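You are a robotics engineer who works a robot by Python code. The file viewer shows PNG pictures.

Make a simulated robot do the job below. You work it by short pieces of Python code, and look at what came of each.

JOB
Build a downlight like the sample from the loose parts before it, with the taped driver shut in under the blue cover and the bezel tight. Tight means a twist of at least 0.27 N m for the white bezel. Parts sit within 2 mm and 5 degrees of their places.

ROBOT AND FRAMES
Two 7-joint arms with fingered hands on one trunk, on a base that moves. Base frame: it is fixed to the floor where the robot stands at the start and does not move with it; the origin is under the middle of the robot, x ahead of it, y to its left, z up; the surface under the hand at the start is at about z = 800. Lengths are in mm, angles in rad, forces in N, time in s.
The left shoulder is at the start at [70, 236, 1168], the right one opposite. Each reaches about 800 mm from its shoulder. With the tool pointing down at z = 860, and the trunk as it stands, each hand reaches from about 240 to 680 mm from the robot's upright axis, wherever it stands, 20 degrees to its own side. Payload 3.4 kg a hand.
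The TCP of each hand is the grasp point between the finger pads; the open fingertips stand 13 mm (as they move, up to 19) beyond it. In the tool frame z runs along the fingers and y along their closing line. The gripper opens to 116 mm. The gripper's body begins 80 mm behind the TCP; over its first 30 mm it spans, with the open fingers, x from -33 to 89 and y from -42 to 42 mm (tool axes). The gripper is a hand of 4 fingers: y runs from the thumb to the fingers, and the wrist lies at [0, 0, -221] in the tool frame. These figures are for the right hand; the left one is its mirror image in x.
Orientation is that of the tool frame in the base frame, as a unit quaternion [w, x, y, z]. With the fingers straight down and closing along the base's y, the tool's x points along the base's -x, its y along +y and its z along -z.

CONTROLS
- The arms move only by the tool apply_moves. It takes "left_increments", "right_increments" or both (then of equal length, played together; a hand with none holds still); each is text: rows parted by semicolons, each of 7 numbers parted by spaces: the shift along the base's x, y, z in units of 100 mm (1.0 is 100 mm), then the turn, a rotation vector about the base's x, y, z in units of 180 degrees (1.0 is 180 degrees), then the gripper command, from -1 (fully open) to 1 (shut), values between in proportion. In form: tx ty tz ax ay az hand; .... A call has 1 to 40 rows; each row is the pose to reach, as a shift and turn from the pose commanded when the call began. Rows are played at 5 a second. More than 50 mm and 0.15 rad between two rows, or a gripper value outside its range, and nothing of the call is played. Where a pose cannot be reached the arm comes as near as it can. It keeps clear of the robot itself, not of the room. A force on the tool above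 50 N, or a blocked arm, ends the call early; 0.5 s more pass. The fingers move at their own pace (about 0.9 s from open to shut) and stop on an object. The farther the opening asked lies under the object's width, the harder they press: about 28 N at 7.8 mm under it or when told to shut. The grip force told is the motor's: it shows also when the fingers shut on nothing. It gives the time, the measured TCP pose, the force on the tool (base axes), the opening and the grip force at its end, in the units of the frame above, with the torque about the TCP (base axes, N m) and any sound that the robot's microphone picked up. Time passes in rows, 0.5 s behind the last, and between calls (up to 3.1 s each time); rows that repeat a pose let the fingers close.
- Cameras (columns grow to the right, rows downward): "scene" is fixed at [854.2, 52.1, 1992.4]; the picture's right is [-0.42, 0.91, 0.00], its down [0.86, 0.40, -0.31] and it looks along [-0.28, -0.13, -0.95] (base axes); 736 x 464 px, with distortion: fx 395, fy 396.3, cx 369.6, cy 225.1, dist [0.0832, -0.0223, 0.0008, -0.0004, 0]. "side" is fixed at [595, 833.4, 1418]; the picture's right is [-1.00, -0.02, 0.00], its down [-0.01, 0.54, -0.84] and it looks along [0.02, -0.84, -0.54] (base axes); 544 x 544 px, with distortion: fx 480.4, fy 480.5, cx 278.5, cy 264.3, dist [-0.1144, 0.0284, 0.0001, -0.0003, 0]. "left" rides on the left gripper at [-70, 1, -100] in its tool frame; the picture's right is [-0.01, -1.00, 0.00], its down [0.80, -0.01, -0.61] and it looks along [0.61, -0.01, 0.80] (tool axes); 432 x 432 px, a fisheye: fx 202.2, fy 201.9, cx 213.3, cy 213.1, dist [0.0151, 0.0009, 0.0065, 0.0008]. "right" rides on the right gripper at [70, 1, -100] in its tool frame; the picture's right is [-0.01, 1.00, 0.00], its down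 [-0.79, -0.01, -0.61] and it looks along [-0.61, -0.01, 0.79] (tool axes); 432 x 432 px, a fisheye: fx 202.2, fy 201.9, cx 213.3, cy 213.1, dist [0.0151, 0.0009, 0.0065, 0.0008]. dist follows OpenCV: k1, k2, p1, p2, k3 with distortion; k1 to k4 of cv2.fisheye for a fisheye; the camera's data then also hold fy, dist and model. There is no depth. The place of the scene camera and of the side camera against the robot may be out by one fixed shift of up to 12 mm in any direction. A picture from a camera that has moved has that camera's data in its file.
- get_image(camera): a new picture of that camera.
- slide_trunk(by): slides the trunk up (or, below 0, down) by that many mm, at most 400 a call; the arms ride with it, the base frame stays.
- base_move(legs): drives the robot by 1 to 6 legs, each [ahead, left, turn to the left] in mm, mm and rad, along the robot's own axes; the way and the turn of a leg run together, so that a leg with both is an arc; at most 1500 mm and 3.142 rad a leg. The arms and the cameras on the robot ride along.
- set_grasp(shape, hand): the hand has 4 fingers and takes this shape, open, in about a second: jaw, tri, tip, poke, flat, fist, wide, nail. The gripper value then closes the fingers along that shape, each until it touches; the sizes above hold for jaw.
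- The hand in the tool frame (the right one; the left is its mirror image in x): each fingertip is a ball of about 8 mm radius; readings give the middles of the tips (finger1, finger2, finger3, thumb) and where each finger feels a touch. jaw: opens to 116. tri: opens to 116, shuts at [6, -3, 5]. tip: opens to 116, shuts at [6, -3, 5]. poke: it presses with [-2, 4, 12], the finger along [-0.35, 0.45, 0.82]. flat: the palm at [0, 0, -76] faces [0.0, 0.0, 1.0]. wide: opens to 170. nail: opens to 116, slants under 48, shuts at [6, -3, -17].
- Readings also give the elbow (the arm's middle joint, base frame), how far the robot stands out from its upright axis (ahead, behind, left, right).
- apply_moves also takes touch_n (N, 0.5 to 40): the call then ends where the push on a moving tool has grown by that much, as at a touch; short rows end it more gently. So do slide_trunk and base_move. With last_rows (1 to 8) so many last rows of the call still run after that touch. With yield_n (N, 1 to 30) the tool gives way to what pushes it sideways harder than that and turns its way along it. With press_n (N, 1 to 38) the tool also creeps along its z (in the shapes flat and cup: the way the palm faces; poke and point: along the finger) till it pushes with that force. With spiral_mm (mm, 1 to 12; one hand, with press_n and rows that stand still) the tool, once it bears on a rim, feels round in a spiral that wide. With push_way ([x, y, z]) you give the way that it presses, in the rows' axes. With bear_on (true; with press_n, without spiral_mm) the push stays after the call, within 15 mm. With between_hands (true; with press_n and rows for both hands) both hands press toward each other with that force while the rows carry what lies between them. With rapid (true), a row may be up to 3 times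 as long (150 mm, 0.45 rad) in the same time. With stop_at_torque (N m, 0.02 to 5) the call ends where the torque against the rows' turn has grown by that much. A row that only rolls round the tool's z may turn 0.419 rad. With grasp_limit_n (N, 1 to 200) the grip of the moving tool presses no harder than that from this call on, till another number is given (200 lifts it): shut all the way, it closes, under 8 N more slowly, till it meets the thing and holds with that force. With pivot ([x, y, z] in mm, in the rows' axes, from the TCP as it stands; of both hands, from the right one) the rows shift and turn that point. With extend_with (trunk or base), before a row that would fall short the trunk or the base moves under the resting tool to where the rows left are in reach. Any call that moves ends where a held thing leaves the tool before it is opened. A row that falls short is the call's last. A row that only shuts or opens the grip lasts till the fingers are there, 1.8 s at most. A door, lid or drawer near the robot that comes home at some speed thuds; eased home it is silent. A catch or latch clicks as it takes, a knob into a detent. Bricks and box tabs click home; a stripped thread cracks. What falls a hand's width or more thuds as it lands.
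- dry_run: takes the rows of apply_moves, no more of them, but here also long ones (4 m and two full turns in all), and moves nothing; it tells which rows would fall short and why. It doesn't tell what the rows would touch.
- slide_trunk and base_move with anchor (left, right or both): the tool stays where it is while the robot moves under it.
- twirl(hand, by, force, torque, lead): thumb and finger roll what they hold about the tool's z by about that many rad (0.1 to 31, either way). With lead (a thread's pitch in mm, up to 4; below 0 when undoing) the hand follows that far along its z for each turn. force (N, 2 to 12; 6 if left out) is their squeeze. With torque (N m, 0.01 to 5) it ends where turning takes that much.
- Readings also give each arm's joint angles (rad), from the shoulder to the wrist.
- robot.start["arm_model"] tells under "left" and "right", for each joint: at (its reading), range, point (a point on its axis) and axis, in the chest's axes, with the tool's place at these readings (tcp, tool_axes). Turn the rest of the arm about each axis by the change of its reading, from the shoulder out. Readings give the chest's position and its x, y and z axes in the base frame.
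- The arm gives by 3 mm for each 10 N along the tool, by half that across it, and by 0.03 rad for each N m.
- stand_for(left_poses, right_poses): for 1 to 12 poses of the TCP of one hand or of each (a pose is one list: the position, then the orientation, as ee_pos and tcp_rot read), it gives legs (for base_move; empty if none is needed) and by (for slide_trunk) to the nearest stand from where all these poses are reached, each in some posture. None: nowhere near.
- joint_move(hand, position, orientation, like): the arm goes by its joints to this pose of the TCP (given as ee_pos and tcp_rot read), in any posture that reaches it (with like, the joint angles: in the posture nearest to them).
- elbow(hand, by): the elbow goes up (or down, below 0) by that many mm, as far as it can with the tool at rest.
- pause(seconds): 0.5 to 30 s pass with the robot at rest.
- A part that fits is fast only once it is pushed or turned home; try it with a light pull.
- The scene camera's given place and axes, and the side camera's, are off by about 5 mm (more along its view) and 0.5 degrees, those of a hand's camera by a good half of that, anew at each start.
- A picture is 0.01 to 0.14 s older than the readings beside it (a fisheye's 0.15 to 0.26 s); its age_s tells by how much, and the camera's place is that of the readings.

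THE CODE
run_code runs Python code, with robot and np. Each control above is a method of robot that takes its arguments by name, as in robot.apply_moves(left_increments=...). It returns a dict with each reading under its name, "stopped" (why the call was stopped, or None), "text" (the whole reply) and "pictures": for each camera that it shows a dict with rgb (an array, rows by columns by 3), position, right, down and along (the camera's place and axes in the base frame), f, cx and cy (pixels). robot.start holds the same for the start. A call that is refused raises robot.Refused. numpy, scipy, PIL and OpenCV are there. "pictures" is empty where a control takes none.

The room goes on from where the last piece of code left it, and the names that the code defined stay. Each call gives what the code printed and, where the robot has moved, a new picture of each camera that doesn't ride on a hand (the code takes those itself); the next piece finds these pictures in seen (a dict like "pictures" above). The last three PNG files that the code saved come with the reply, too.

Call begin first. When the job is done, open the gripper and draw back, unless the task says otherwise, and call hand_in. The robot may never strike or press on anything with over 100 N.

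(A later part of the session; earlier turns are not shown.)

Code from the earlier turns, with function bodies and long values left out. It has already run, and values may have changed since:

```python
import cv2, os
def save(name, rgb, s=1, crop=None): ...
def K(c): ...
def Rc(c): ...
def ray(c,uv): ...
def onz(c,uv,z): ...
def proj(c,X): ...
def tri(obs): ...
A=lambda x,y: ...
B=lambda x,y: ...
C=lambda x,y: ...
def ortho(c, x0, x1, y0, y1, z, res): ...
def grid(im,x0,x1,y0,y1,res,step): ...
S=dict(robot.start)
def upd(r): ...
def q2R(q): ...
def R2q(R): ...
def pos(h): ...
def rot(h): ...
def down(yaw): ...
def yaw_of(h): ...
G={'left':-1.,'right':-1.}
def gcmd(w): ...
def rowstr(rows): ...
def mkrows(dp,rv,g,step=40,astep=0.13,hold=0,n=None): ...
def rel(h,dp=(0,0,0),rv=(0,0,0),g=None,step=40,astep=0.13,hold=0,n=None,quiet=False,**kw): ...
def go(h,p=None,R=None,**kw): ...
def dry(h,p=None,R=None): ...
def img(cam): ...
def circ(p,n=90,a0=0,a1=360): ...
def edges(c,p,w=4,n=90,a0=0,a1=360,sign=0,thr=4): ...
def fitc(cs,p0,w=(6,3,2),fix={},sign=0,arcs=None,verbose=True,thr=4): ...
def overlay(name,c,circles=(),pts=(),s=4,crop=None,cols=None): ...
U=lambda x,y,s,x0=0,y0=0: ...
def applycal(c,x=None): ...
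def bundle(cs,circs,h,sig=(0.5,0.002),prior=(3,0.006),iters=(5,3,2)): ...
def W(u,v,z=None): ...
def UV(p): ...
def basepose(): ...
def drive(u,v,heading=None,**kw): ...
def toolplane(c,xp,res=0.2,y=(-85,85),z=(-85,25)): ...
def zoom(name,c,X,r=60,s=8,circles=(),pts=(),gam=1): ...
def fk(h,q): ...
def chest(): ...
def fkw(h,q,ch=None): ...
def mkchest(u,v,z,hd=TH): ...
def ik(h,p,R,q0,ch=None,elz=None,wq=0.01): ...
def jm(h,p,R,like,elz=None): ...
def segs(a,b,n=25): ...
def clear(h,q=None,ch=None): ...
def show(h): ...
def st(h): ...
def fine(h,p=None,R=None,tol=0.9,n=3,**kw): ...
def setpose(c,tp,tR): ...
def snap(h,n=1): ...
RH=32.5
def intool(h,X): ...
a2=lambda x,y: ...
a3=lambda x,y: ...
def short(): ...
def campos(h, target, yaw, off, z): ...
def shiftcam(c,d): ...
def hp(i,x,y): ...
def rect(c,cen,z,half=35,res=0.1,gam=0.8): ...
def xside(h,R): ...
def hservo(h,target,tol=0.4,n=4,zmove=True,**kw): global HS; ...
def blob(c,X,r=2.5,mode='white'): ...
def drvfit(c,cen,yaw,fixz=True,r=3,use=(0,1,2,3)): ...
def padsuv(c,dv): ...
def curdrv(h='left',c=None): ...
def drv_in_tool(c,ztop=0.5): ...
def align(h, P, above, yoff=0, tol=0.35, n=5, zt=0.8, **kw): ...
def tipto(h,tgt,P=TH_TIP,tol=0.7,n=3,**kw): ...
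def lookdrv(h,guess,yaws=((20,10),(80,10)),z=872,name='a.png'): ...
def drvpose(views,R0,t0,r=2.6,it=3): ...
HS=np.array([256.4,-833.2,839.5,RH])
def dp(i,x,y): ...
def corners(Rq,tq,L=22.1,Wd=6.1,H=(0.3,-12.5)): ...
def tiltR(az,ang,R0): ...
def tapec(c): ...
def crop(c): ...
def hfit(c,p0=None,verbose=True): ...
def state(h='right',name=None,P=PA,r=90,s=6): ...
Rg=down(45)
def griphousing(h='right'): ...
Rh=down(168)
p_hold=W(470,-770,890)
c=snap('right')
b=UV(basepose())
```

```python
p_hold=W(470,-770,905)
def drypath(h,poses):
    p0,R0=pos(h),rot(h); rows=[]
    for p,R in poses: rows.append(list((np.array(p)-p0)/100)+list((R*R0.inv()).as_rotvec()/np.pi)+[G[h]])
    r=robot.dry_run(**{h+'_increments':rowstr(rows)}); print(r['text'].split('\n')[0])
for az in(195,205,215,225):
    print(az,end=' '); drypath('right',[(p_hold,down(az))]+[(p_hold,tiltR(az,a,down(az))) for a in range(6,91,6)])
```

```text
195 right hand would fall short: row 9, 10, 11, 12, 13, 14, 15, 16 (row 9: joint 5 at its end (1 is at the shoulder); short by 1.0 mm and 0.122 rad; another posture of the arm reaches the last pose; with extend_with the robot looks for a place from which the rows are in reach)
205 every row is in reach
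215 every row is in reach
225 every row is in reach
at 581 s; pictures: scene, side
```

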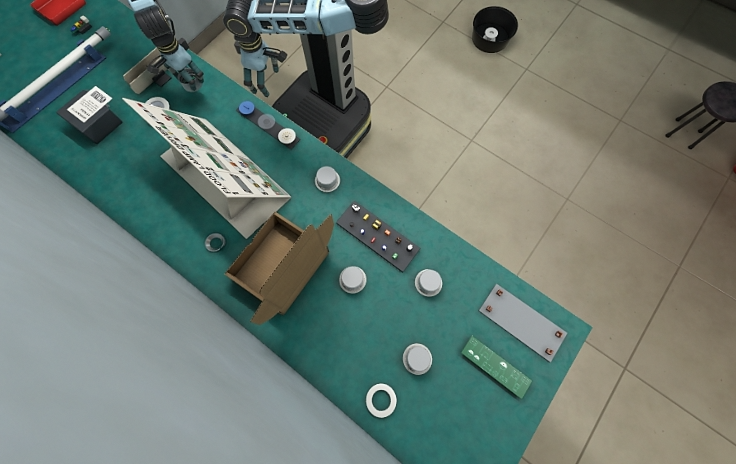

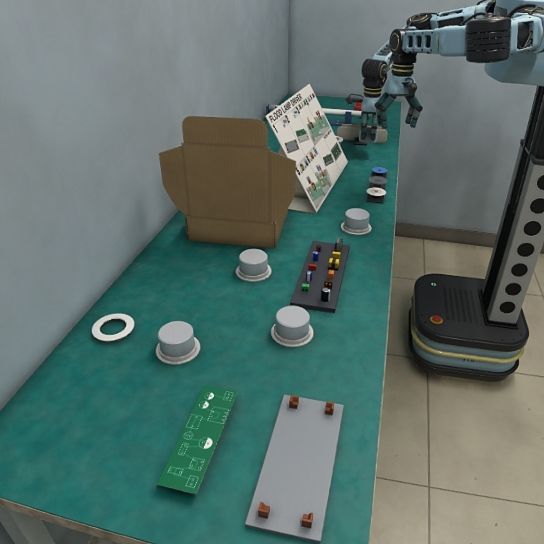

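```python
AZ=215; Rh=down(AZ)
go('right',p_hold,Rh,step=10,astep=0.12,hold=1,quiet=True)
go('right',p_hold,tiltR(AZ,40,Rh),astep=0.08,hold=2); st('right')
def crop(c): return overlay(None,dict(c,rgb=(255*(c['rgb']/255.)**0.6).astype(np.uint8)),s=3,crop=(145,140,289,284))
c=snap('right'); t0=tapec(c); print(t0); ims=[crop(c)]
for ang in range(44,72,3):
    go('right',p_hold,tiltR(AZ,ang,Rh),astep=0.03,hold=2,quiet=True)
    c=snap('right'); t1=tapec(c); print(ang,t1,short()); ims.append(crop(c))
    if np.linalg.norm(t1[:2]-t0[:2])>4: break
st('right'); show('right')
ims=[ims[0]]+ims[-3:]
save('a.png',np.hstack(ims))
```

```text
right pos [ 297.5 -851.1  904.2] ypr [-137.34  -31.43   25.78] F [0.3, 0.0, -1.1] T [0.0, 0.03, -0.02] w 46.2 gf 14.4 stop None
   elbow [  250.11 -1121.8 ] 1203.4 {'lid': 729, 'sheet': 136} [1.182, 0.855, -1.827, 1.939, -2.519, 0.571, -0.848] chest z 1288.3
[218.23 196.95 192.  ]
44 [218.16 196.85 185.  ] []
47 [218.09 196.78 184.  ] []
50 [217.93 196.67 181.  ] []
53 [218.08 196.57 180.  ] []
56 [218.16 196.73 168.  ] []
code70:6: RuntimeWarning: Mean of empty slice.
  ys,xs=np.nonzero(m); return np.array([xs.mean()+160,ys.mean()+140,len(xs)])
numpy/_core/_methods.py:144: RuntimeWarning: invalid value encountered in scalar divide
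  ret = ret.dtype.type(ret / rcount)
59 [nan nan  0.] []
62 [214.32 219.16 174.  ] []
   elbow [  148.99 -1133.86] 1113.6 {'lid': 730, 'sheet': 138} [0.356, 0.883, -1.086, 1.881, -2.882, 0.239, -1.054] chest z 1289.2
right pos [ 298.4 -850.6  904.6] ypr [-123.95  -46.54   46.97] F [0.4, 0.5, -0.6] T [-0.02, 0.02, 0.01] w 46.2 gf 14.0 stop None
at 597 s; pictures: scene, side, a.png
```

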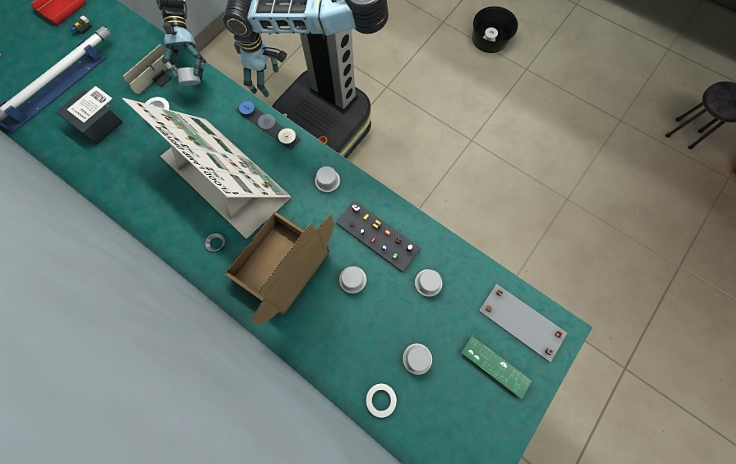

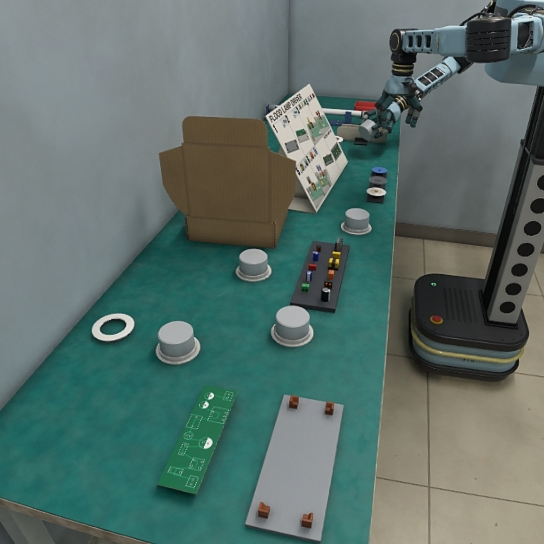

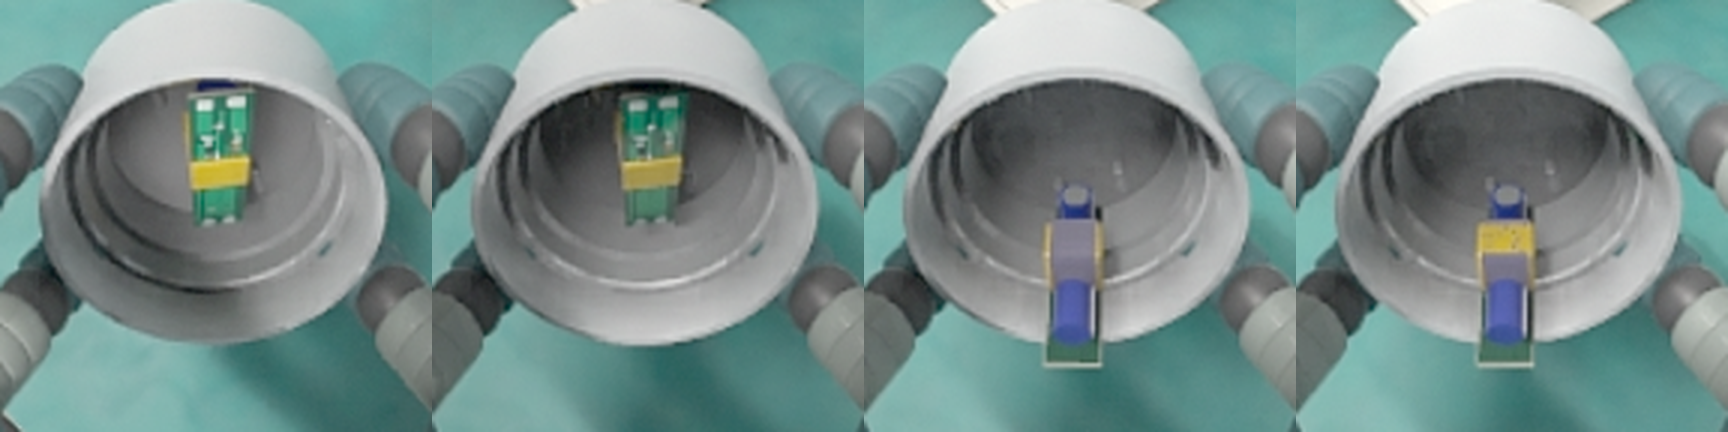

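```python
ims=[crop(c)]
for ang in (45,30,20,12,6,0):
    go('right',p_hold,tiltR(AZ,ang,Rh),astep=0.025,hold=1,quiet=True); print(short())
    c=snap('right'); ims.append(crop(c))
st('right'); show('right')
ims.append(ims[0]*0)
save('a.png',np.vstack([np.hstack(ims[:4]),np.hstack(ims[4:])]))
```

```text
[]
[]
[]
[]
[]
[]
   elbow [  290.2  -1015.43] 1148.7 {'lid': 717, 'sheet': 136} [0.976, 0.4, -1.29, 1.496, -2.121, 1.555, -1.363] chest z 1289.1
right pos [ 299.3 -851.3  905. ] ypr [-144.83   -0.03   -0.47] F [-0.3, 0.4, -0.8] T [0.01, 0.0, -0.04] w 46.1 gf 13.9 stop None
at 611 s; pictures: scene, side, a.png
```

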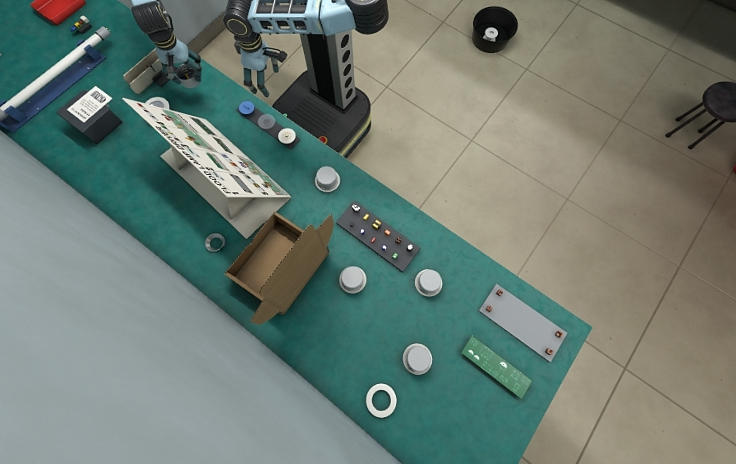

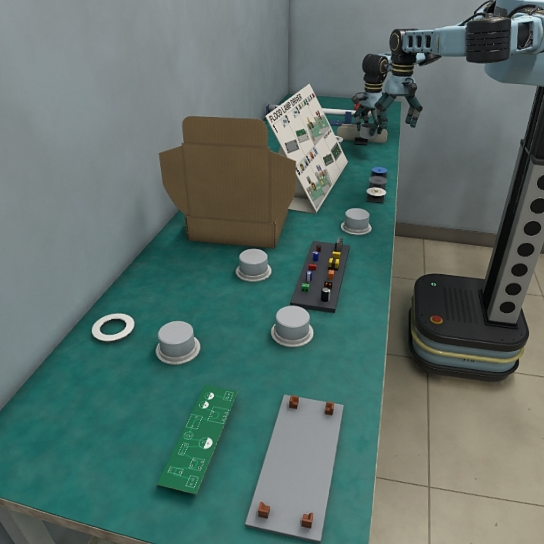

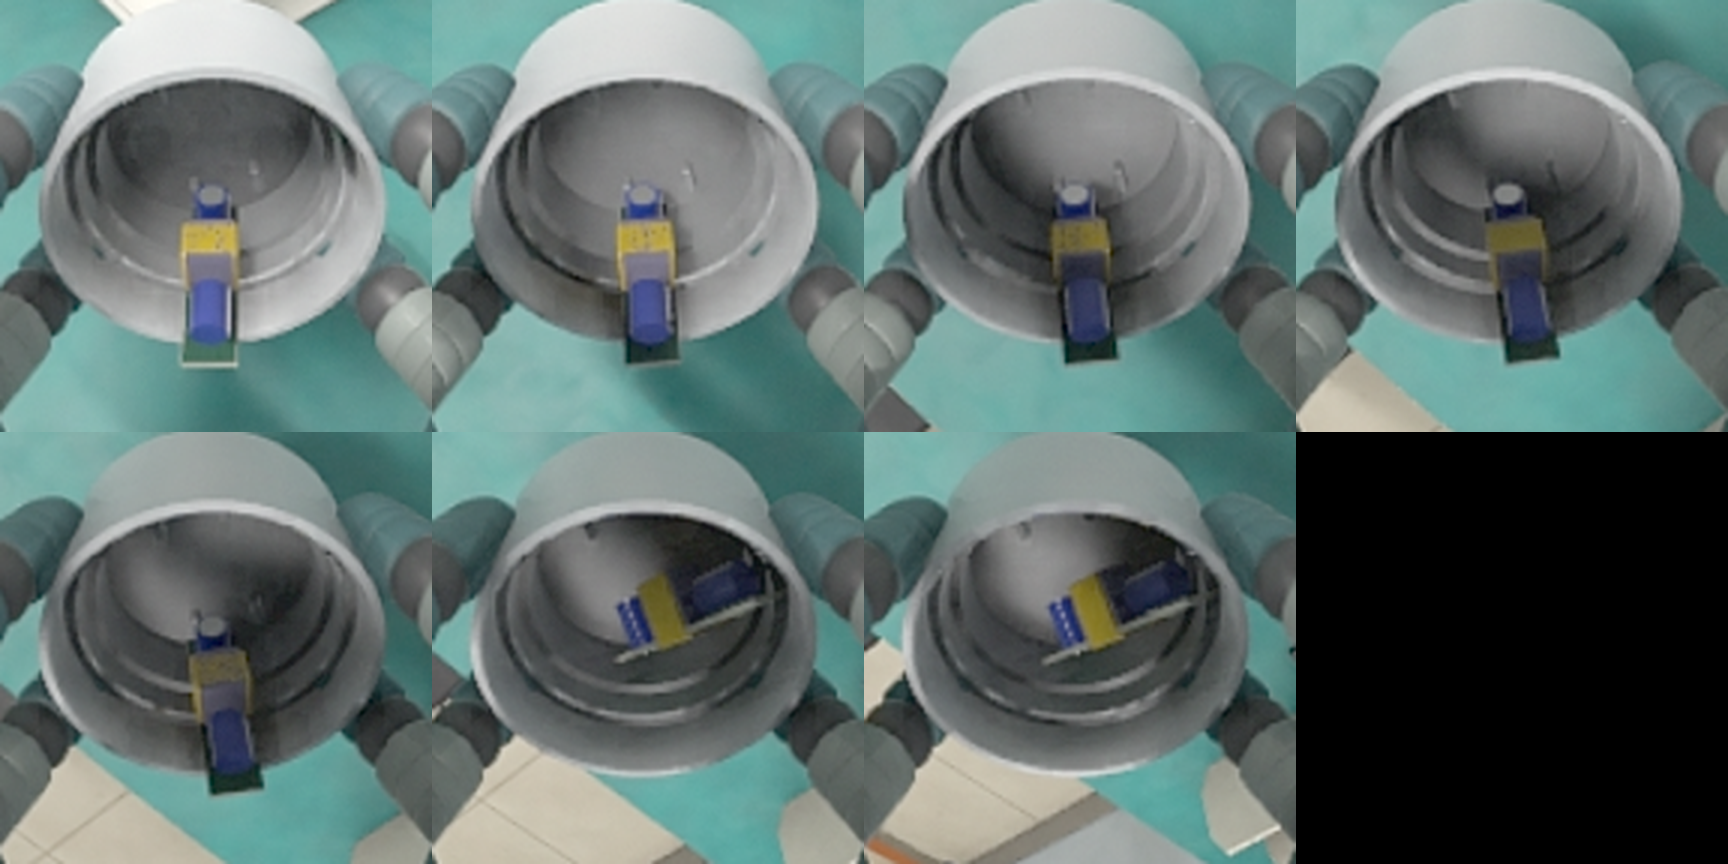

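```python
def sethousing(xy,R):
    global HS
    go('right',np.r_[xy,860],R,step=8,astep=0.06,quiet=True)
    go('right',np.r_[xy,834],R,step=6,hold=1,quiet=True)
    rel('right',[0,0,-14],step=1,touch_n=2.5)
    rel('right',g=gcmd(80),hold=3,quiet=True)
    rel('right',[0,0,45],step=8,hold=1,quiet=True)
    HS[:2]=pos('right')[:2]
sethousing(W(440,-765),Rh)
DV=lookdrv('right',None,yaws=((215,55),(215,10),(140,10),(290,10)),z=878,name='tmp.png')
HS[:2]=np.mean([c['hs'][:2] for c in DV],0); print(HS)
ims=[zoom(None,c,[0,0,-15],r=50,s=7,gam=0.6) for c in DV]
save('a.png',np.vstack([np.hstack(ims[:2]),np.hstack(ims[2:])]))
```

```text
right pos [ 270.4 -838.6  827.1] ypr [-144.83    0.14    0.07] F [-1.0, -0.3, 0.0] T [0.0, 0.01, -0.04] w 46.5 gf 14.3 stop stopped in row 12 (right hand): the force on the tool changed by as much as was asked; the commanded pose now lies on the row's line, as far along as the tool got
rim [ 271.54 -835.94  839.44]
rim [ 271.07 -837.31  841.21]
rim [ 270.61 -834.85  838.7 ]
rim [ 272.81 -836.61  839.8 ]
None origin 152 38 scale 6
None origin 153 91 scale 6
None origin 153 98 scale 6
None origin 157 92 scale 6
[ 271.51 -836.18  839.5    32.5 ]
None origin 162 48 scale 7
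None origin 163 101 scale 7
None origin 163 108 scale 7
None origin 167 102 scale 7
at 632 s; pictures: scene, side, a.png
```

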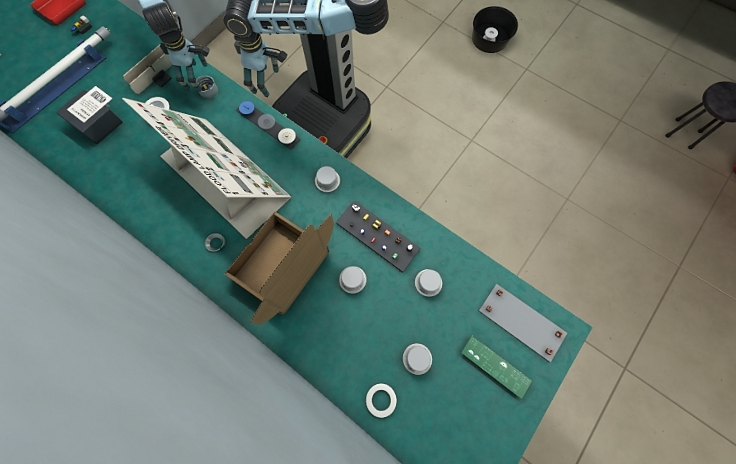

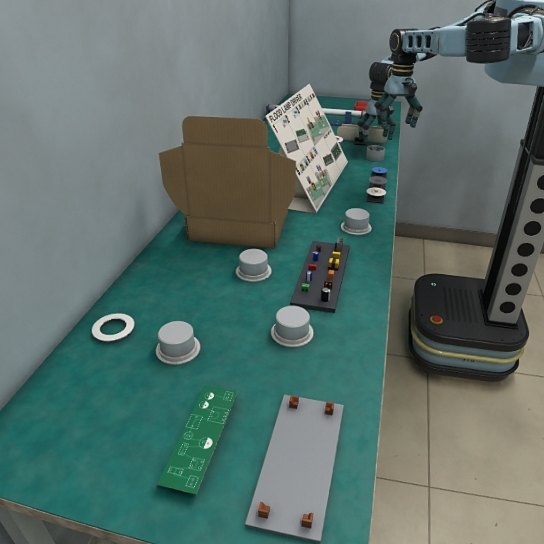

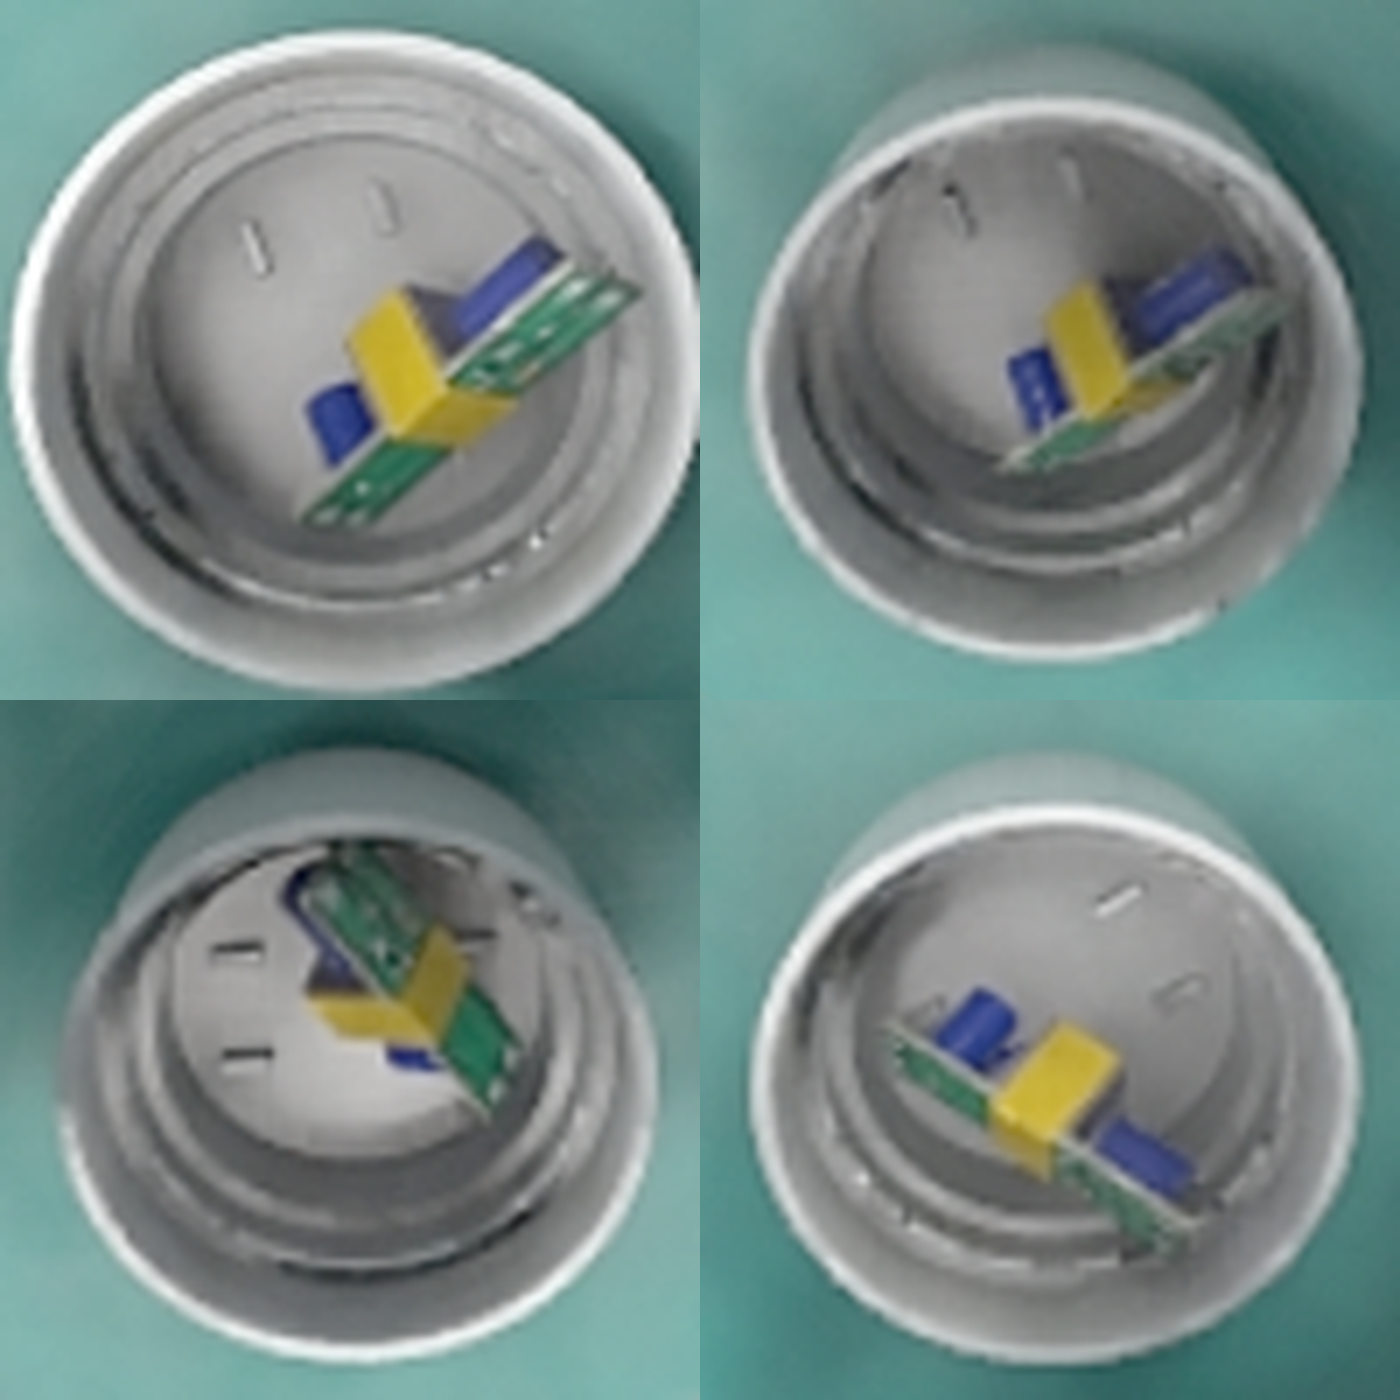

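```python
import inspect,time
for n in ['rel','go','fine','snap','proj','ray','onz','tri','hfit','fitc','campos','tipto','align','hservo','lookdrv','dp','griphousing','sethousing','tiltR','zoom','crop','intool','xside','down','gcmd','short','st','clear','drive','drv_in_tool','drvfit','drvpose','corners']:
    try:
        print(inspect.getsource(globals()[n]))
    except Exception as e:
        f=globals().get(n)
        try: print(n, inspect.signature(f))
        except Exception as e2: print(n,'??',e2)
```

```text
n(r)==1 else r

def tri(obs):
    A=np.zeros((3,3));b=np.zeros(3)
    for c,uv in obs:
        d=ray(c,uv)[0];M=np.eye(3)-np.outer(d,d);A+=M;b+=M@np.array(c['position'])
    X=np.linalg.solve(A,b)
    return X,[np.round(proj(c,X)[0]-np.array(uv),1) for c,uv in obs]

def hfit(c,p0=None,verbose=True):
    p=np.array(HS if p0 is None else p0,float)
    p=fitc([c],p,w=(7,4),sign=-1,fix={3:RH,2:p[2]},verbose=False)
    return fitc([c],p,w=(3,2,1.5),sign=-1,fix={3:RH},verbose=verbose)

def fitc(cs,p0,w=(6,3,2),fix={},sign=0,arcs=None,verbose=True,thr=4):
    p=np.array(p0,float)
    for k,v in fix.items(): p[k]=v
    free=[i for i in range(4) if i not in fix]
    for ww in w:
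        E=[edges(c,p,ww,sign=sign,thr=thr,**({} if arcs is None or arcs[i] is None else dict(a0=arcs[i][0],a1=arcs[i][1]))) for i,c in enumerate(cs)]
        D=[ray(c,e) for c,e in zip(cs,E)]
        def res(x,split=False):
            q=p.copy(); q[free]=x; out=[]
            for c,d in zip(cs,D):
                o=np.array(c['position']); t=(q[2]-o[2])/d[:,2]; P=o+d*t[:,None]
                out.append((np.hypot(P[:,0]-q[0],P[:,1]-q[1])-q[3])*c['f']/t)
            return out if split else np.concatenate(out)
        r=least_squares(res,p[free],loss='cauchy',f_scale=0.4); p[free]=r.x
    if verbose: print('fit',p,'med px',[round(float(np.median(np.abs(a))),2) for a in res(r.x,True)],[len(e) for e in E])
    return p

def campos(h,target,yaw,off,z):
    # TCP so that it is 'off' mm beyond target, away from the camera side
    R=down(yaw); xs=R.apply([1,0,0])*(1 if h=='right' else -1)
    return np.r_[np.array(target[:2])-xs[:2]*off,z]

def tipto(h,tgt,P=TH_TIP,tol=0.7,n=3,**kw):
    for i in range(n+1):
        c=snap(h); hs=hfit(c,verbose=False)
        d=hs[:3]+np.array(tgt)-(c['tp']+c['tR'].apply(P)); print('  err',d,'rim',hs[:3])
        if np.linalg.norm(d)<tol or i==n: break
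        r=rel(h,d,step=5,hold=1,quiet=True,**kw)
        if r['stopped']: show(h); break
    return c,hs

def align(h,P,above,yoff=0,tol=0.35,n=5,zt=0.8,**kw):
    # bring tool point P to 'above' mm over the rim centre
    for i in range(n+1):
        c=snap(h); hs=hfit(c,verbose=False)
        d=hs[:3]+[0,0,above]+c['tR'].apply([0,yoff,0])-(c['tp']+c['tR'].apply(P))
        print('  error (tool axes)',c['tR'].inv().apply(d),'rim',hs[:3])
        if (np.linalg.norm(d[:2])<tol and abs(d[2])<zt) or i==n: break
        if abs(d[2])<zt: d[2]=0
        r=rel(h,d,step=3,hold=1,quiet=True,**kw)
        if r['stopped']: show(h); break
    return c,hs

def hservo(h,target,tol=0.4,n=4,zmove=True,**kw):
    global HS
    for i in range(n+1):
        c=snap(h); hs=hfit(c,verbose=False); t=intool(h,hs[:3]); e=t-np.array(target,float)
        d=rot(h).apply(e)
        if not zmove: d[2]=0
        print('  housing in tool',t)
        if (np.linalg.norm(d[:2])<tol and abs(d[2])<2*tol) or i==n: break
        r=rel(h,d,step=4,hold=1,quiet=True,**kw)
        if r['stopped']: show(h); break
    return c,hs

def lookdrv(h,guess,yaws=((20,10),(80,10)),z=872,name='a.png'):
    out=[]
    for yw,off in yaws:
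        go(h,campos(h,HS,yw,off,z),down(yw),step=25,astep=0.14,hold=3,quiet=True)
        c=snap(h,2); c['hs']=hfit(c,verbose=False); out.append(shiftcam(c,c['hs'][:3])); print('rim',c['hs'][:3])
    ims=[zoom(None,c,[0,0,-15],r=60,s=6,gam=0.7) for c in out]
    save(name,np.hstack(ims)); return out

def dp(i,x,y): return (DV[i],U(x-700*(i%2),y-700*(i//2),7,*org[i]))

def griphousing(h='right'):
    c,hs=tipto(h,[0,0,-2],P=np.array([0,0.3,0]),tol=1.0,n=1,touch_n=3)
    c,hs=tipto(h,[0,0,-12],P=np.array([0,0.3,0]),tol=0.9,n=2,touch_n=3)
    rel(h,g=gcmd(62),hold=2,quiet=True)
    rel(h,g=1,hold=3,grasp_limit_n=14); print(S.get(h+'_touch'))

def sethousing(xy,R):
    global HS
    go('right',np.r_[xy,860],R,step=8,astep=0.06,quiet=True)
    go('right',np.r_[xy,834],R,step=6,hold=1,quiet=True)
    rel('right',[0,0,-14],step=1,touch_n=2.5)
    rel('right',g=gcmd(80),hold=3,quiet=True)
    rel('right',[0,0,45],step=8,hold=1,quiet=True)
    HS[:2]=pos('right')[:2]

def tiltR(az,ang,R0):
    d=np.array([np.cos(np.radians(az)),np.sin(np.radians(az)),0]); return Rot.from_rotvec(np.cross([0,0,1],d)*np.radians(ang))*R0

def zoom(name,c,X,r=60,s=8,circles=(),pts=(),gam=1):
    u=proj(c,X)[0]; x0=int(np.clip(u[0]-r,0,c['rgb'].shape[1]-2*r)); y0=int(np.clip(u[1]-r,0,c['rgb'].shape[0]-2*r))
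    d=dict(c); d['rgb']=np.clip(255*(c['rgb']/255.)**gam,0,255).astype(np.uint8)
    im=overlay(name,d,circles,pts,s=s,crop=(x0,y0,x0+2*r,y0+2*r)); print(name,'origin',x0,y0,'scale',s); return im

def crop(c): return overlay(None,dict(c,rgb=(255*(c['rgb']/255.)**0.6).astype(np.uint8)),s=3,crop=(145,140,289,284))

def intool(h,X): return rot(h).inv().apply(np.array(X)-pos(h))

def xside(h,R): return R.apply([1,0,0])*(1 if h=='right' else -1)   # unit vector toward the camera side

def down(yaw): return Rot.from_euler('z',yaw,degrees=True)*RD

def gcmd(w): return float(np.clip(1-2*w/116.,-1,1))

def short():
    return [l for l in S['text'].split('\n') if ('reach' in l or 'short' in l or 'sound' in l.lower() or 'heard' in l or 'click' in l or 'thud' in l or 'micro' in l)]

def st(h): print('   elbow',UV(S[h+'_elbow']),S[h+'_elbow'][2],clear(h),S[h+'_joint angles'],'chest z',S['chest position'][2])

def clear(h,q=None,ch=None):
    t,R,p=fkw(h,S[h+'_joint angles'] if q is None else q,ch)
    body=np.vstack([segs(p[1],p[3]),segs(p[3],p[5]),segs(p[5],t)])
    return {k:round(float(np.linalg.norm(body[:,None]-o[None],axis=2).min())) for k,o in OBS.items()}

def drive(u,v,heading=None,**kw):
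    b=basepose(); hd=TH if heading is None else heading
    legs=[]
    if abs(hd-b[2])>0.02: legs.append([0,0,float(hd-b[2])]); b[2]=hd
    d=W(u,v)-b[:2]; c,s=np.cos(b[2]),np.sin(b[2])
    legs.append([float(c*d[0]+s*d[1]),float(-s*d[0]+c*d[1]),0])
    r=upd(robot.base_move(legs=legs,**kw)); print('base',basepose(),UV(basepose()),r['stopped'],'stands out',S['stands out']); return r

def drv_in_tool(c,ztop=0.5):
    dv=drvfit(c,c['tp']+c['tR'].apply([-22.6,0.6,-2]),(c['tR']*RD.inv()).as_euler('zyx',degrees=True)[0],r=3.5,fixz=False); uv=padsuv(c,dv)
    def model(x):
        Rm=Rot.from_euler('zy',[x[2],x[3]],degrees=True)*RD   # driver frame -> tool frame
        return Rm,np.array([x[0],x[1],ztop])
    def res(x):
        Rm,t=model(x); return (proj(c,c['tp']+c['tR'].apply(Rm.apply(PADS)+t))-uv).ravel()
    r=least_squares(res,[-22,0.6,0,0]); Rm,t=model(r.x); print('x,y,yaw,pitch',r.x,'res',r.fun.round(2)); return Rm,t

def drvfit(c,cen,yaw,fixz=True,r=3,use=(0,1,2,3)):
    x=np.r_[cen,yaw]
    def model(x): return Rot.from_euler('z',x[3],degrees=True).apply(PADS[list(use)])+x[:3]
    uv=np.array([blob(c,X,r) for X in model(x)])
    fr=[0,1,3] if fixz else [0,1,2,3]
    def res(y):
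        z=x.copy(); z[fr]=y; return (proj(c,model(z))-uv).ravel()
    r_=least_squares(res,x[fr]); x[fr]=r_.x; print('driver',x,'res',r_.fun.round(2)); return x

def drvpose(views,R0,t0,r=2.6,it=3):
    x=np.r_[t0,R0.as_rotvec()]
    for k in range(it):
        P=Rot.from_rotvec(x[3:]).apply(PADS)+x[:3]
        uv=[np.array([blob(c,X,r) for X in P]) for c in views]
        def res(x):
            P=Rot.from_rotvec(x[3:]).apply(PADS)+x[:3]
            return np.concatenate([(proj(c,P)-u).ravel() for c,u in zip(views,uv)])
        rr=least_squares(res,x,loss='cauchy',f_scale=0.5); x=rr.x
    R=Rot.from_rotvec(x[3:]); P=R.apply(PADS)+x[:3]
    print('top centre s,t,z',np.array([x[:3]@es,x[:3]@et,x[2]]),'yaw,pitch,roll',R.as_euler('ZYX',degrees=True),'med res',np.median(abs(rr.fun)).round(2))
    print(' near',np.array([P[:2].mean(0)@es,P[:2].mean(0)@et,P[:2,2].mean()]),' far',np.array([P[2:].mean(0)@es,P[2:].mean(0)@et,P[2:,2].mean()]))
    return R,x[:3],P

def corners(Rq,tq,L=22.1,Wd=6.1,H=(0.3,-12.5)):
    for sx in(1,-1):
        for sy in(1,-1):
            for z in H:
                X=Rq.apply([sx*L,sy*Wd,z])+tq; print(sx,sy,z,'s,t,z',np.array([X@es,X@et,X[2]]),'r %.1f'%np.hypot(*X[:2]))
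at 632 s; pictures: none, as the robot has not moved
```

```python
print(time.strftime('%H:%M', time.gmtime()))
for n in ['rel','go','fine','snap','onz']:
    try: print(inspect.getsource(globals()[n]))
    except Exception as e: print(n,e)
print(pos('right'),yaw_of(rot('right')),S['right_joint angles'],HS,RH)
ims=[zoom(None,c,[0,0,-15],r=50,s=7,gam=0.7) for c in DV]
save('a.png',np.vstack([np.hstack(ims[:2]),np.hstack(ims[2:])]))
c=snap('right',2); save('b.png',overlay(None,c,s=2))
```

```text
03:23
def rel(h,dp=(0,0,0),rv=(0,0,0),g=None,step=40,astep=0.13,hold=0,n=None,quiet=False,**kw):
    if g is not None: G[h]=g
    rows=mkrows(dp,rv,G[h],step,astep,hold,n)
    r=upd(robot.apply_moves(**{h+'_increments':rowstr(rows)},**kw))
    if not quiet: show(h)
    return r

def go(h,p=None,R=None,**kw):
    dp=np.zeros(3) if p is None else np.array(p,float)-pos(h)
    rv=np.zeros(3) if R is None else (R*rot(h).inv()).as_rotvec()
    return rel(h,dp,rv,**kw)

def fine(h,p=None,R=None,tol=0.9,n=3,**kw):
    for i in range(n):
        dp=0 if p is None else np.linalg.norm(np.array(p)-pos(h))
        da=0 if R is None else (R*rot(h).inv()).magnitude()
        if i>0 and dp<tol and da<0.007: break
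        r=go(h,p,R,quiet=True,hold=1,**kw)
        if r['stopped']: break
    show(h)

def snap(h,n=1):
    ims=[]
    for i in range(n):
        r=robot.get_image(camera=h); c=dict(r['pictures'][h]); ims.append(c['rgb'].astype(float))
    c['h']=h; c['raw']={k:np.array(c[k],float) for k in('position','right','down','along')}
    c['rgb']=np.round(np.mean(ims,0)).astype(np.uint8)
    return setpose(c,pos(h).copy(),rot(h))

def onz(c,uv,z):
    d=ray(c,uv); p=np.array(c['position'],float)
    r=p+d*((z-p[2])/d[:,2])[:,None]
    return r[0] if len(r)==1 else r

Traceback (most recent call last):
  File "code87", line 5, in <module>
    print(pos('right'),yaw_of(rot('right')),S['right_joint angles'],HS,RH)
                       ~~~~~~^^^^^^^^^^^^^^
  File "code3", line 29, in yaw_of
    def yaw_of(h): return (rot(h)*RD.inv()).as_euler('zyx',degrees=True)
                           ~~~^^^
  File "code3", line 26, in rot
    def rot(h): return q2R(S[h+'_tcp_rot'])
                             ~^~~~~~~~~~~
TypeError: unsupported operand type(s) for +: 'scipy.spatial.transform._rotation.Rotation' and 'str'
at 632 s; pictures: none, as the robot has not moved
```

```python
print(pos('right'),yaw_of('right'),S['right_joint angles'],HS,RH)
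ims=[zoom(None,c,[0,0,-15],r=50,s=7,gam=0.7) for c in DV]
save('a.png',np.vstack([np.hstack(ims[:2]),np.hstack(ims[2:])]))
c=snap('right',2); save('b.png',overlay(None,c,s=2))
```

```text
[ 275.4 -848.   879.4] [-69.96   0.12   0.23] [1.059, 0.463, -1.504, 1.562, -2.028, 1.403, -2.571] [ 271.51 -836.18  839.5    32.5 ] 32.5
None origin 162 48 scale 7
None origin 163 101 scale 7
None origin 163 108 scale 7
None origin 167 102 scale 7
at 632 s; pictures: a.png, b.png
```

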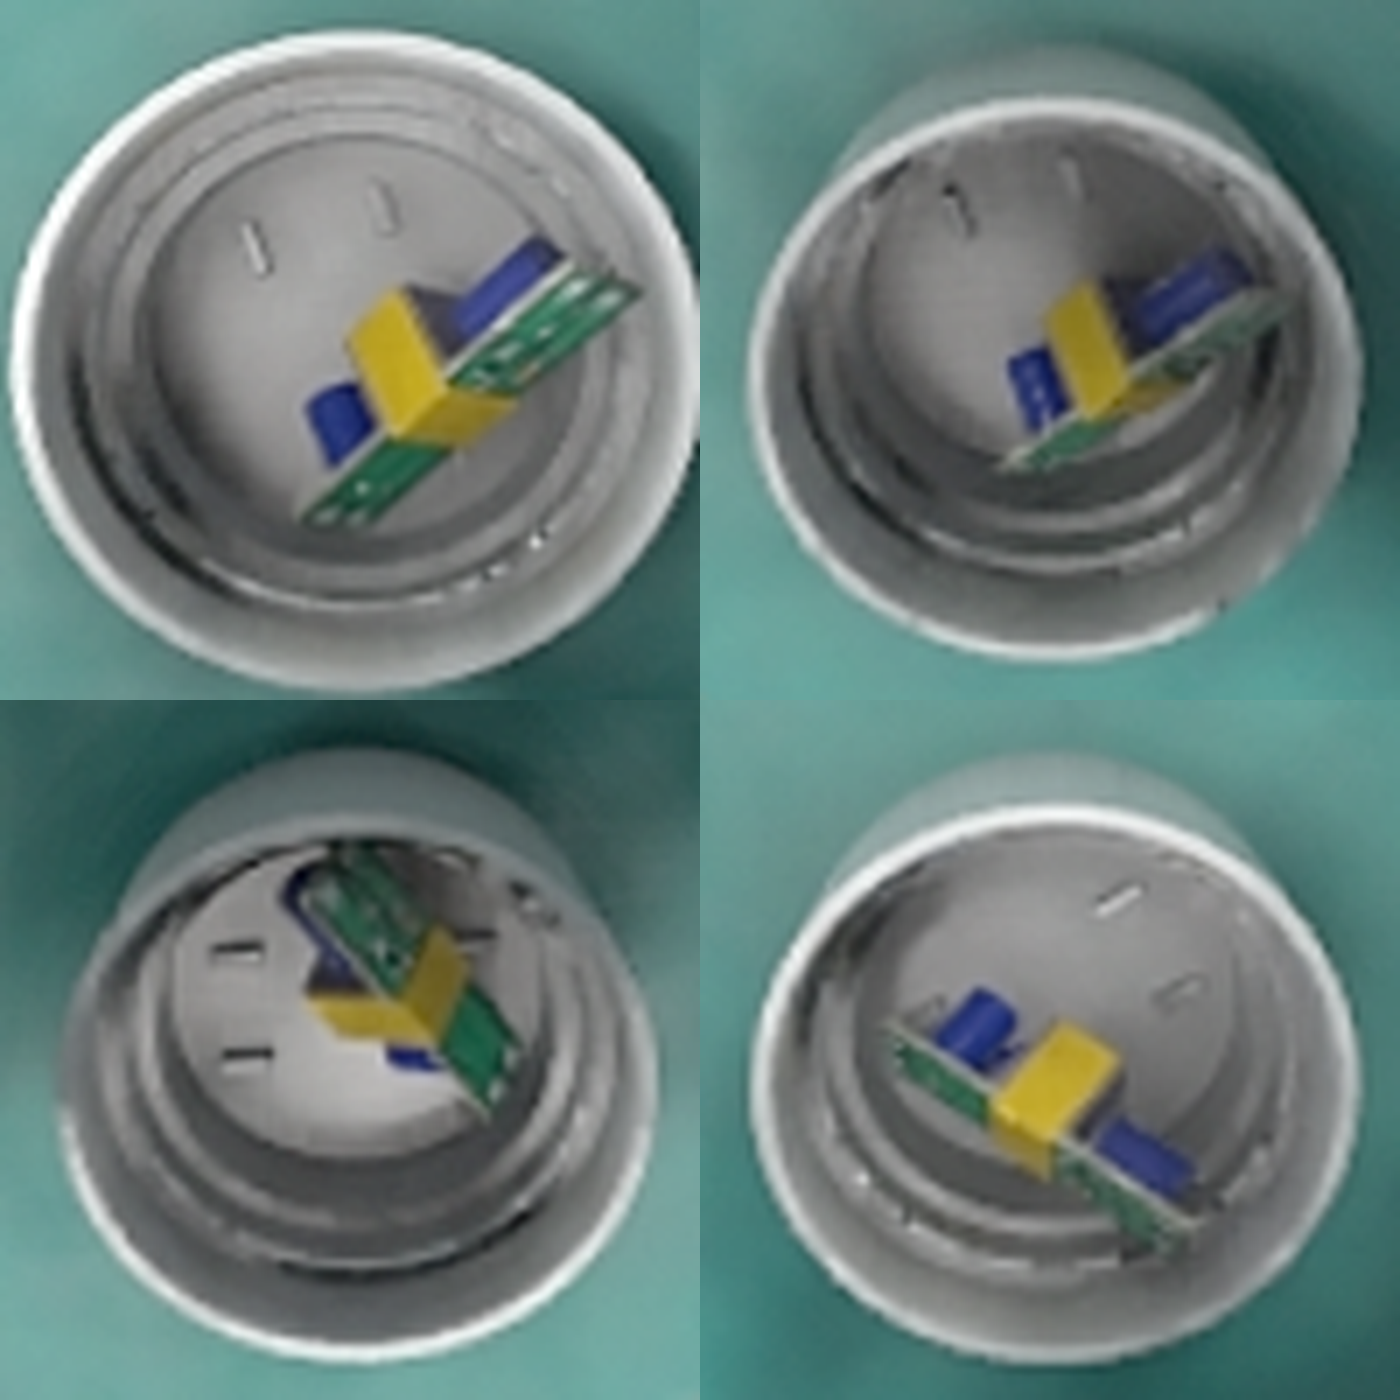

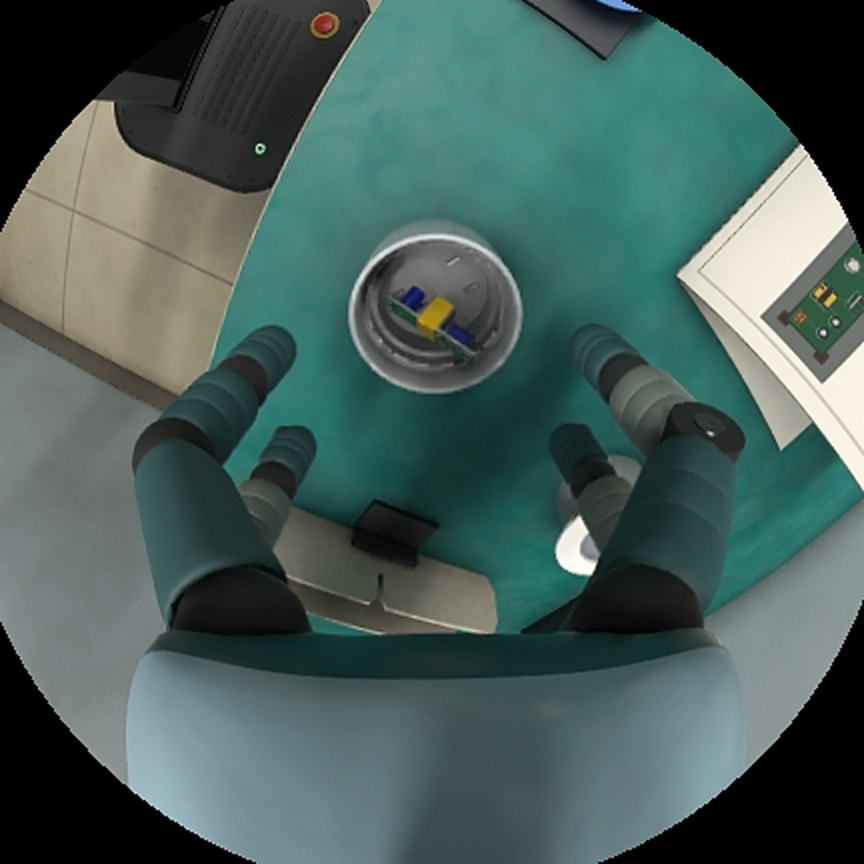

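```python
org=[(162,48),(163,101),(163,108),(167,102)]
for nm,o in dict(lowtop=[dp(0,303,523),dp(1,998,468),dp(2,490,1117),dp(3,885,1018)],
  lowbot=[dp(0,368,523),dp(2,527,1058),dp(3,895,1062)],
  hightop=[dp(0,575,258),dp(2,300,895),dp(3,1213,1222)],
  highbot=[dp(0,641,291),dp(2,365,835),dp(3,1165,1255)],
  tape1=[dp(0,445,392),dp(1,1130,372),dp(2,395,1003),dp(3,1055,1137)],
  tape2=[dp(0,390,432),dp(1,1088,395),dp(2,437,1043),dp(3,995,1103)],
  tape3=[dp(0,398,285),dp(1,1085,285),dp(2,305,995),dp(3,1118,1050)],
  tape4=[dp(0,347,345),dp(1,1043,315),dp(2,345,1035),dp(3,1060,1020)],
  rib1=[dp(0,257,250),dp(1,960,210),dp(2,248,1055),dp(3,1120,900)],
  rib2=[dp(0,385,205),dp(1,1072,178),dp(2,237,950),dp(3,1178,992)]).items():
    X,r=tri(o); print(nm,X.round(1),'r %.1f'%np.hypot(*X[:2]),r)
```

```text
lowtop [-19.9  -5.4 -25. ] r 20.6 [array([-0.8, -0.7]), array([0.2, 0.3]), array([ 0.2, -0.3]), array([-0.2,  0.3])]
lowbot [-17.2 -12.5 -29.3] r 21.3 [array([-0.6,  0.4]), array([-1.1, -0.6]), array([-0.6,  0.6])]
hightop [ 21.5 -10.   -4.7] r 23.8 [array([-0., -1.]), array([-1. , -0.2]), array([-1.7,  0.5])]
highbot [ 21.4 -18.5 -11.3] r 28.2 [array([-1.2,  1.5]), array([-1.3, -0.8]), array([0.3, 0.6])]
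tape1 [  3.   -8.6 -13.1] r 9.1 [array([-0.1, -1.3]), array([0. , 0.9]), array([ 0.2, -0.3]), array([-0.3, -0.2])]
tape2 [ -4.4  -7.7 -17.5] r 8.9 [array([ 0.7, -0.4]), array([-0.3,  2. ]), array([-0.9, -0.8]), array([ 0.2, -0.9])]
tape3 [  8.    0.9 -21.5] r 8.1 [array([-0.6,  0.6]), array([ 0.1, -1. ]), array([0.2, 0.2]), array([-0. ,  0.6])]
tape4 [  0.2   1.6 -25.1] r 1.6 [array([ 0.1, -0.6]), array([0. , 0.3]), array([ 0.1, -0. ]), array([-0.2, -0.1])]
rib1 [  3.2  16.1 -36.3] r 16.4 [array([ 0.2, -0.4]), array([0.1, 0.1]), array([0.1, 0.2]), array([-0.2, -0.2])]
rib2 [ 15.    7.1 -36. ] r 16.6 [array([-0.4,  0.4]), array([ 0.3, -0.4]), array([0.1, 0.2]), array([0.1, 0.1])]
at 632 s; pictures: none, as the robot has not moved
```

```python
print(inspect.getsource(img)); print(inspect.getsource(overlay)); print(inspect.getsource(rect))
c=img('scene'); save('a.png',overlay(None,c,s=2.6) if False else cv2.resize(c['rgb'],None,fx=2.6,fy=2.6,interpolation=cv2.INTER_CUBIC))
c2=img('side'); save('b.png',cv2.resize(c2['rgb'],None,fx=2.6,fy=2.6,interpolation=cv2.INTER_CUBIC))
import os; print(os.listdir('.')); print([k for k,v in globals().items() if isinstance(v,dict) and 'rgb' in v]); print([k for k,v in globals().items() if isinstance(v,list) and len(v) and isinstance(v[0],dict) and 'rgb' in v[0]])
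```

```text
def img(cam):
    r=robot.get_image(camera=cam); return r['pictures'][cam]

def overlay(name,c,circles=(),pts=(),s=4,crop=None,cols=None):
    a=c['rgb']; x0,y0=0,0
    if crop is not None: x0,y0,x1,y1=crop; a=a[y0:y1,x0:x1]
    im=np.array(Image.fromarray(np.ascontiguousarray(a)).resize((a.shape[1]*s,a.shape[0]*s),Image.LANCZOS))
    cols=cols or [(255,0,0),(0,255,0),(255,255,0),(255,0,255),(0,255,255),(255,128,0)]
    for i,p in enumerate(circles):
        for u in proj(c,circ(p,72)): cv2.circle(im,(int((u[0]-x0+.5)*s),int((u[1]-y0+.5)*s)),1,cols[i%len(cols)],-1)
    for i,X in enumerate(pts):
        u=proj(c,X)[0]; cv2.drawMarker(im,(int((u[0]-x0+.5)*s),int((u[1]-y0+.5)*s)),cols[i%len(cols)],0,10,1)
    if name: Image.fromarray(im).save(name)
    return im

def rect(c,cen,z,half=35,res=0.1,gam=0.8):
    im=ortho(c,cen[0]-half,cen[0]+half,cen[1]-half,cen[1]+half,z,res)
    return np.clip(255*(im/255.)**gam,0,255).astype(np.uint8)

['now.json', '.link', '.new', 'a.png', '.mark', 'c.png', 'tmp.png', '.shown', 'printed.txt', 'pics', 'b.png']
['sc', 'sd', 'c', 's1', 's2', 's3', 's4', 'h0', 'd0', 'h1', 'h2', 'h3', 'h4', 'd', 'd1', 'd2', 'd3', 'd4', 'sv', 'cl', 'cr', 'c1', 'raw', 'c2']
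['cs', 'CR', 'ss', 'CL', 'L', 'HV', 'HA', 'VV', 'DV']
at 632 s; pictures: a.png, b.png
```

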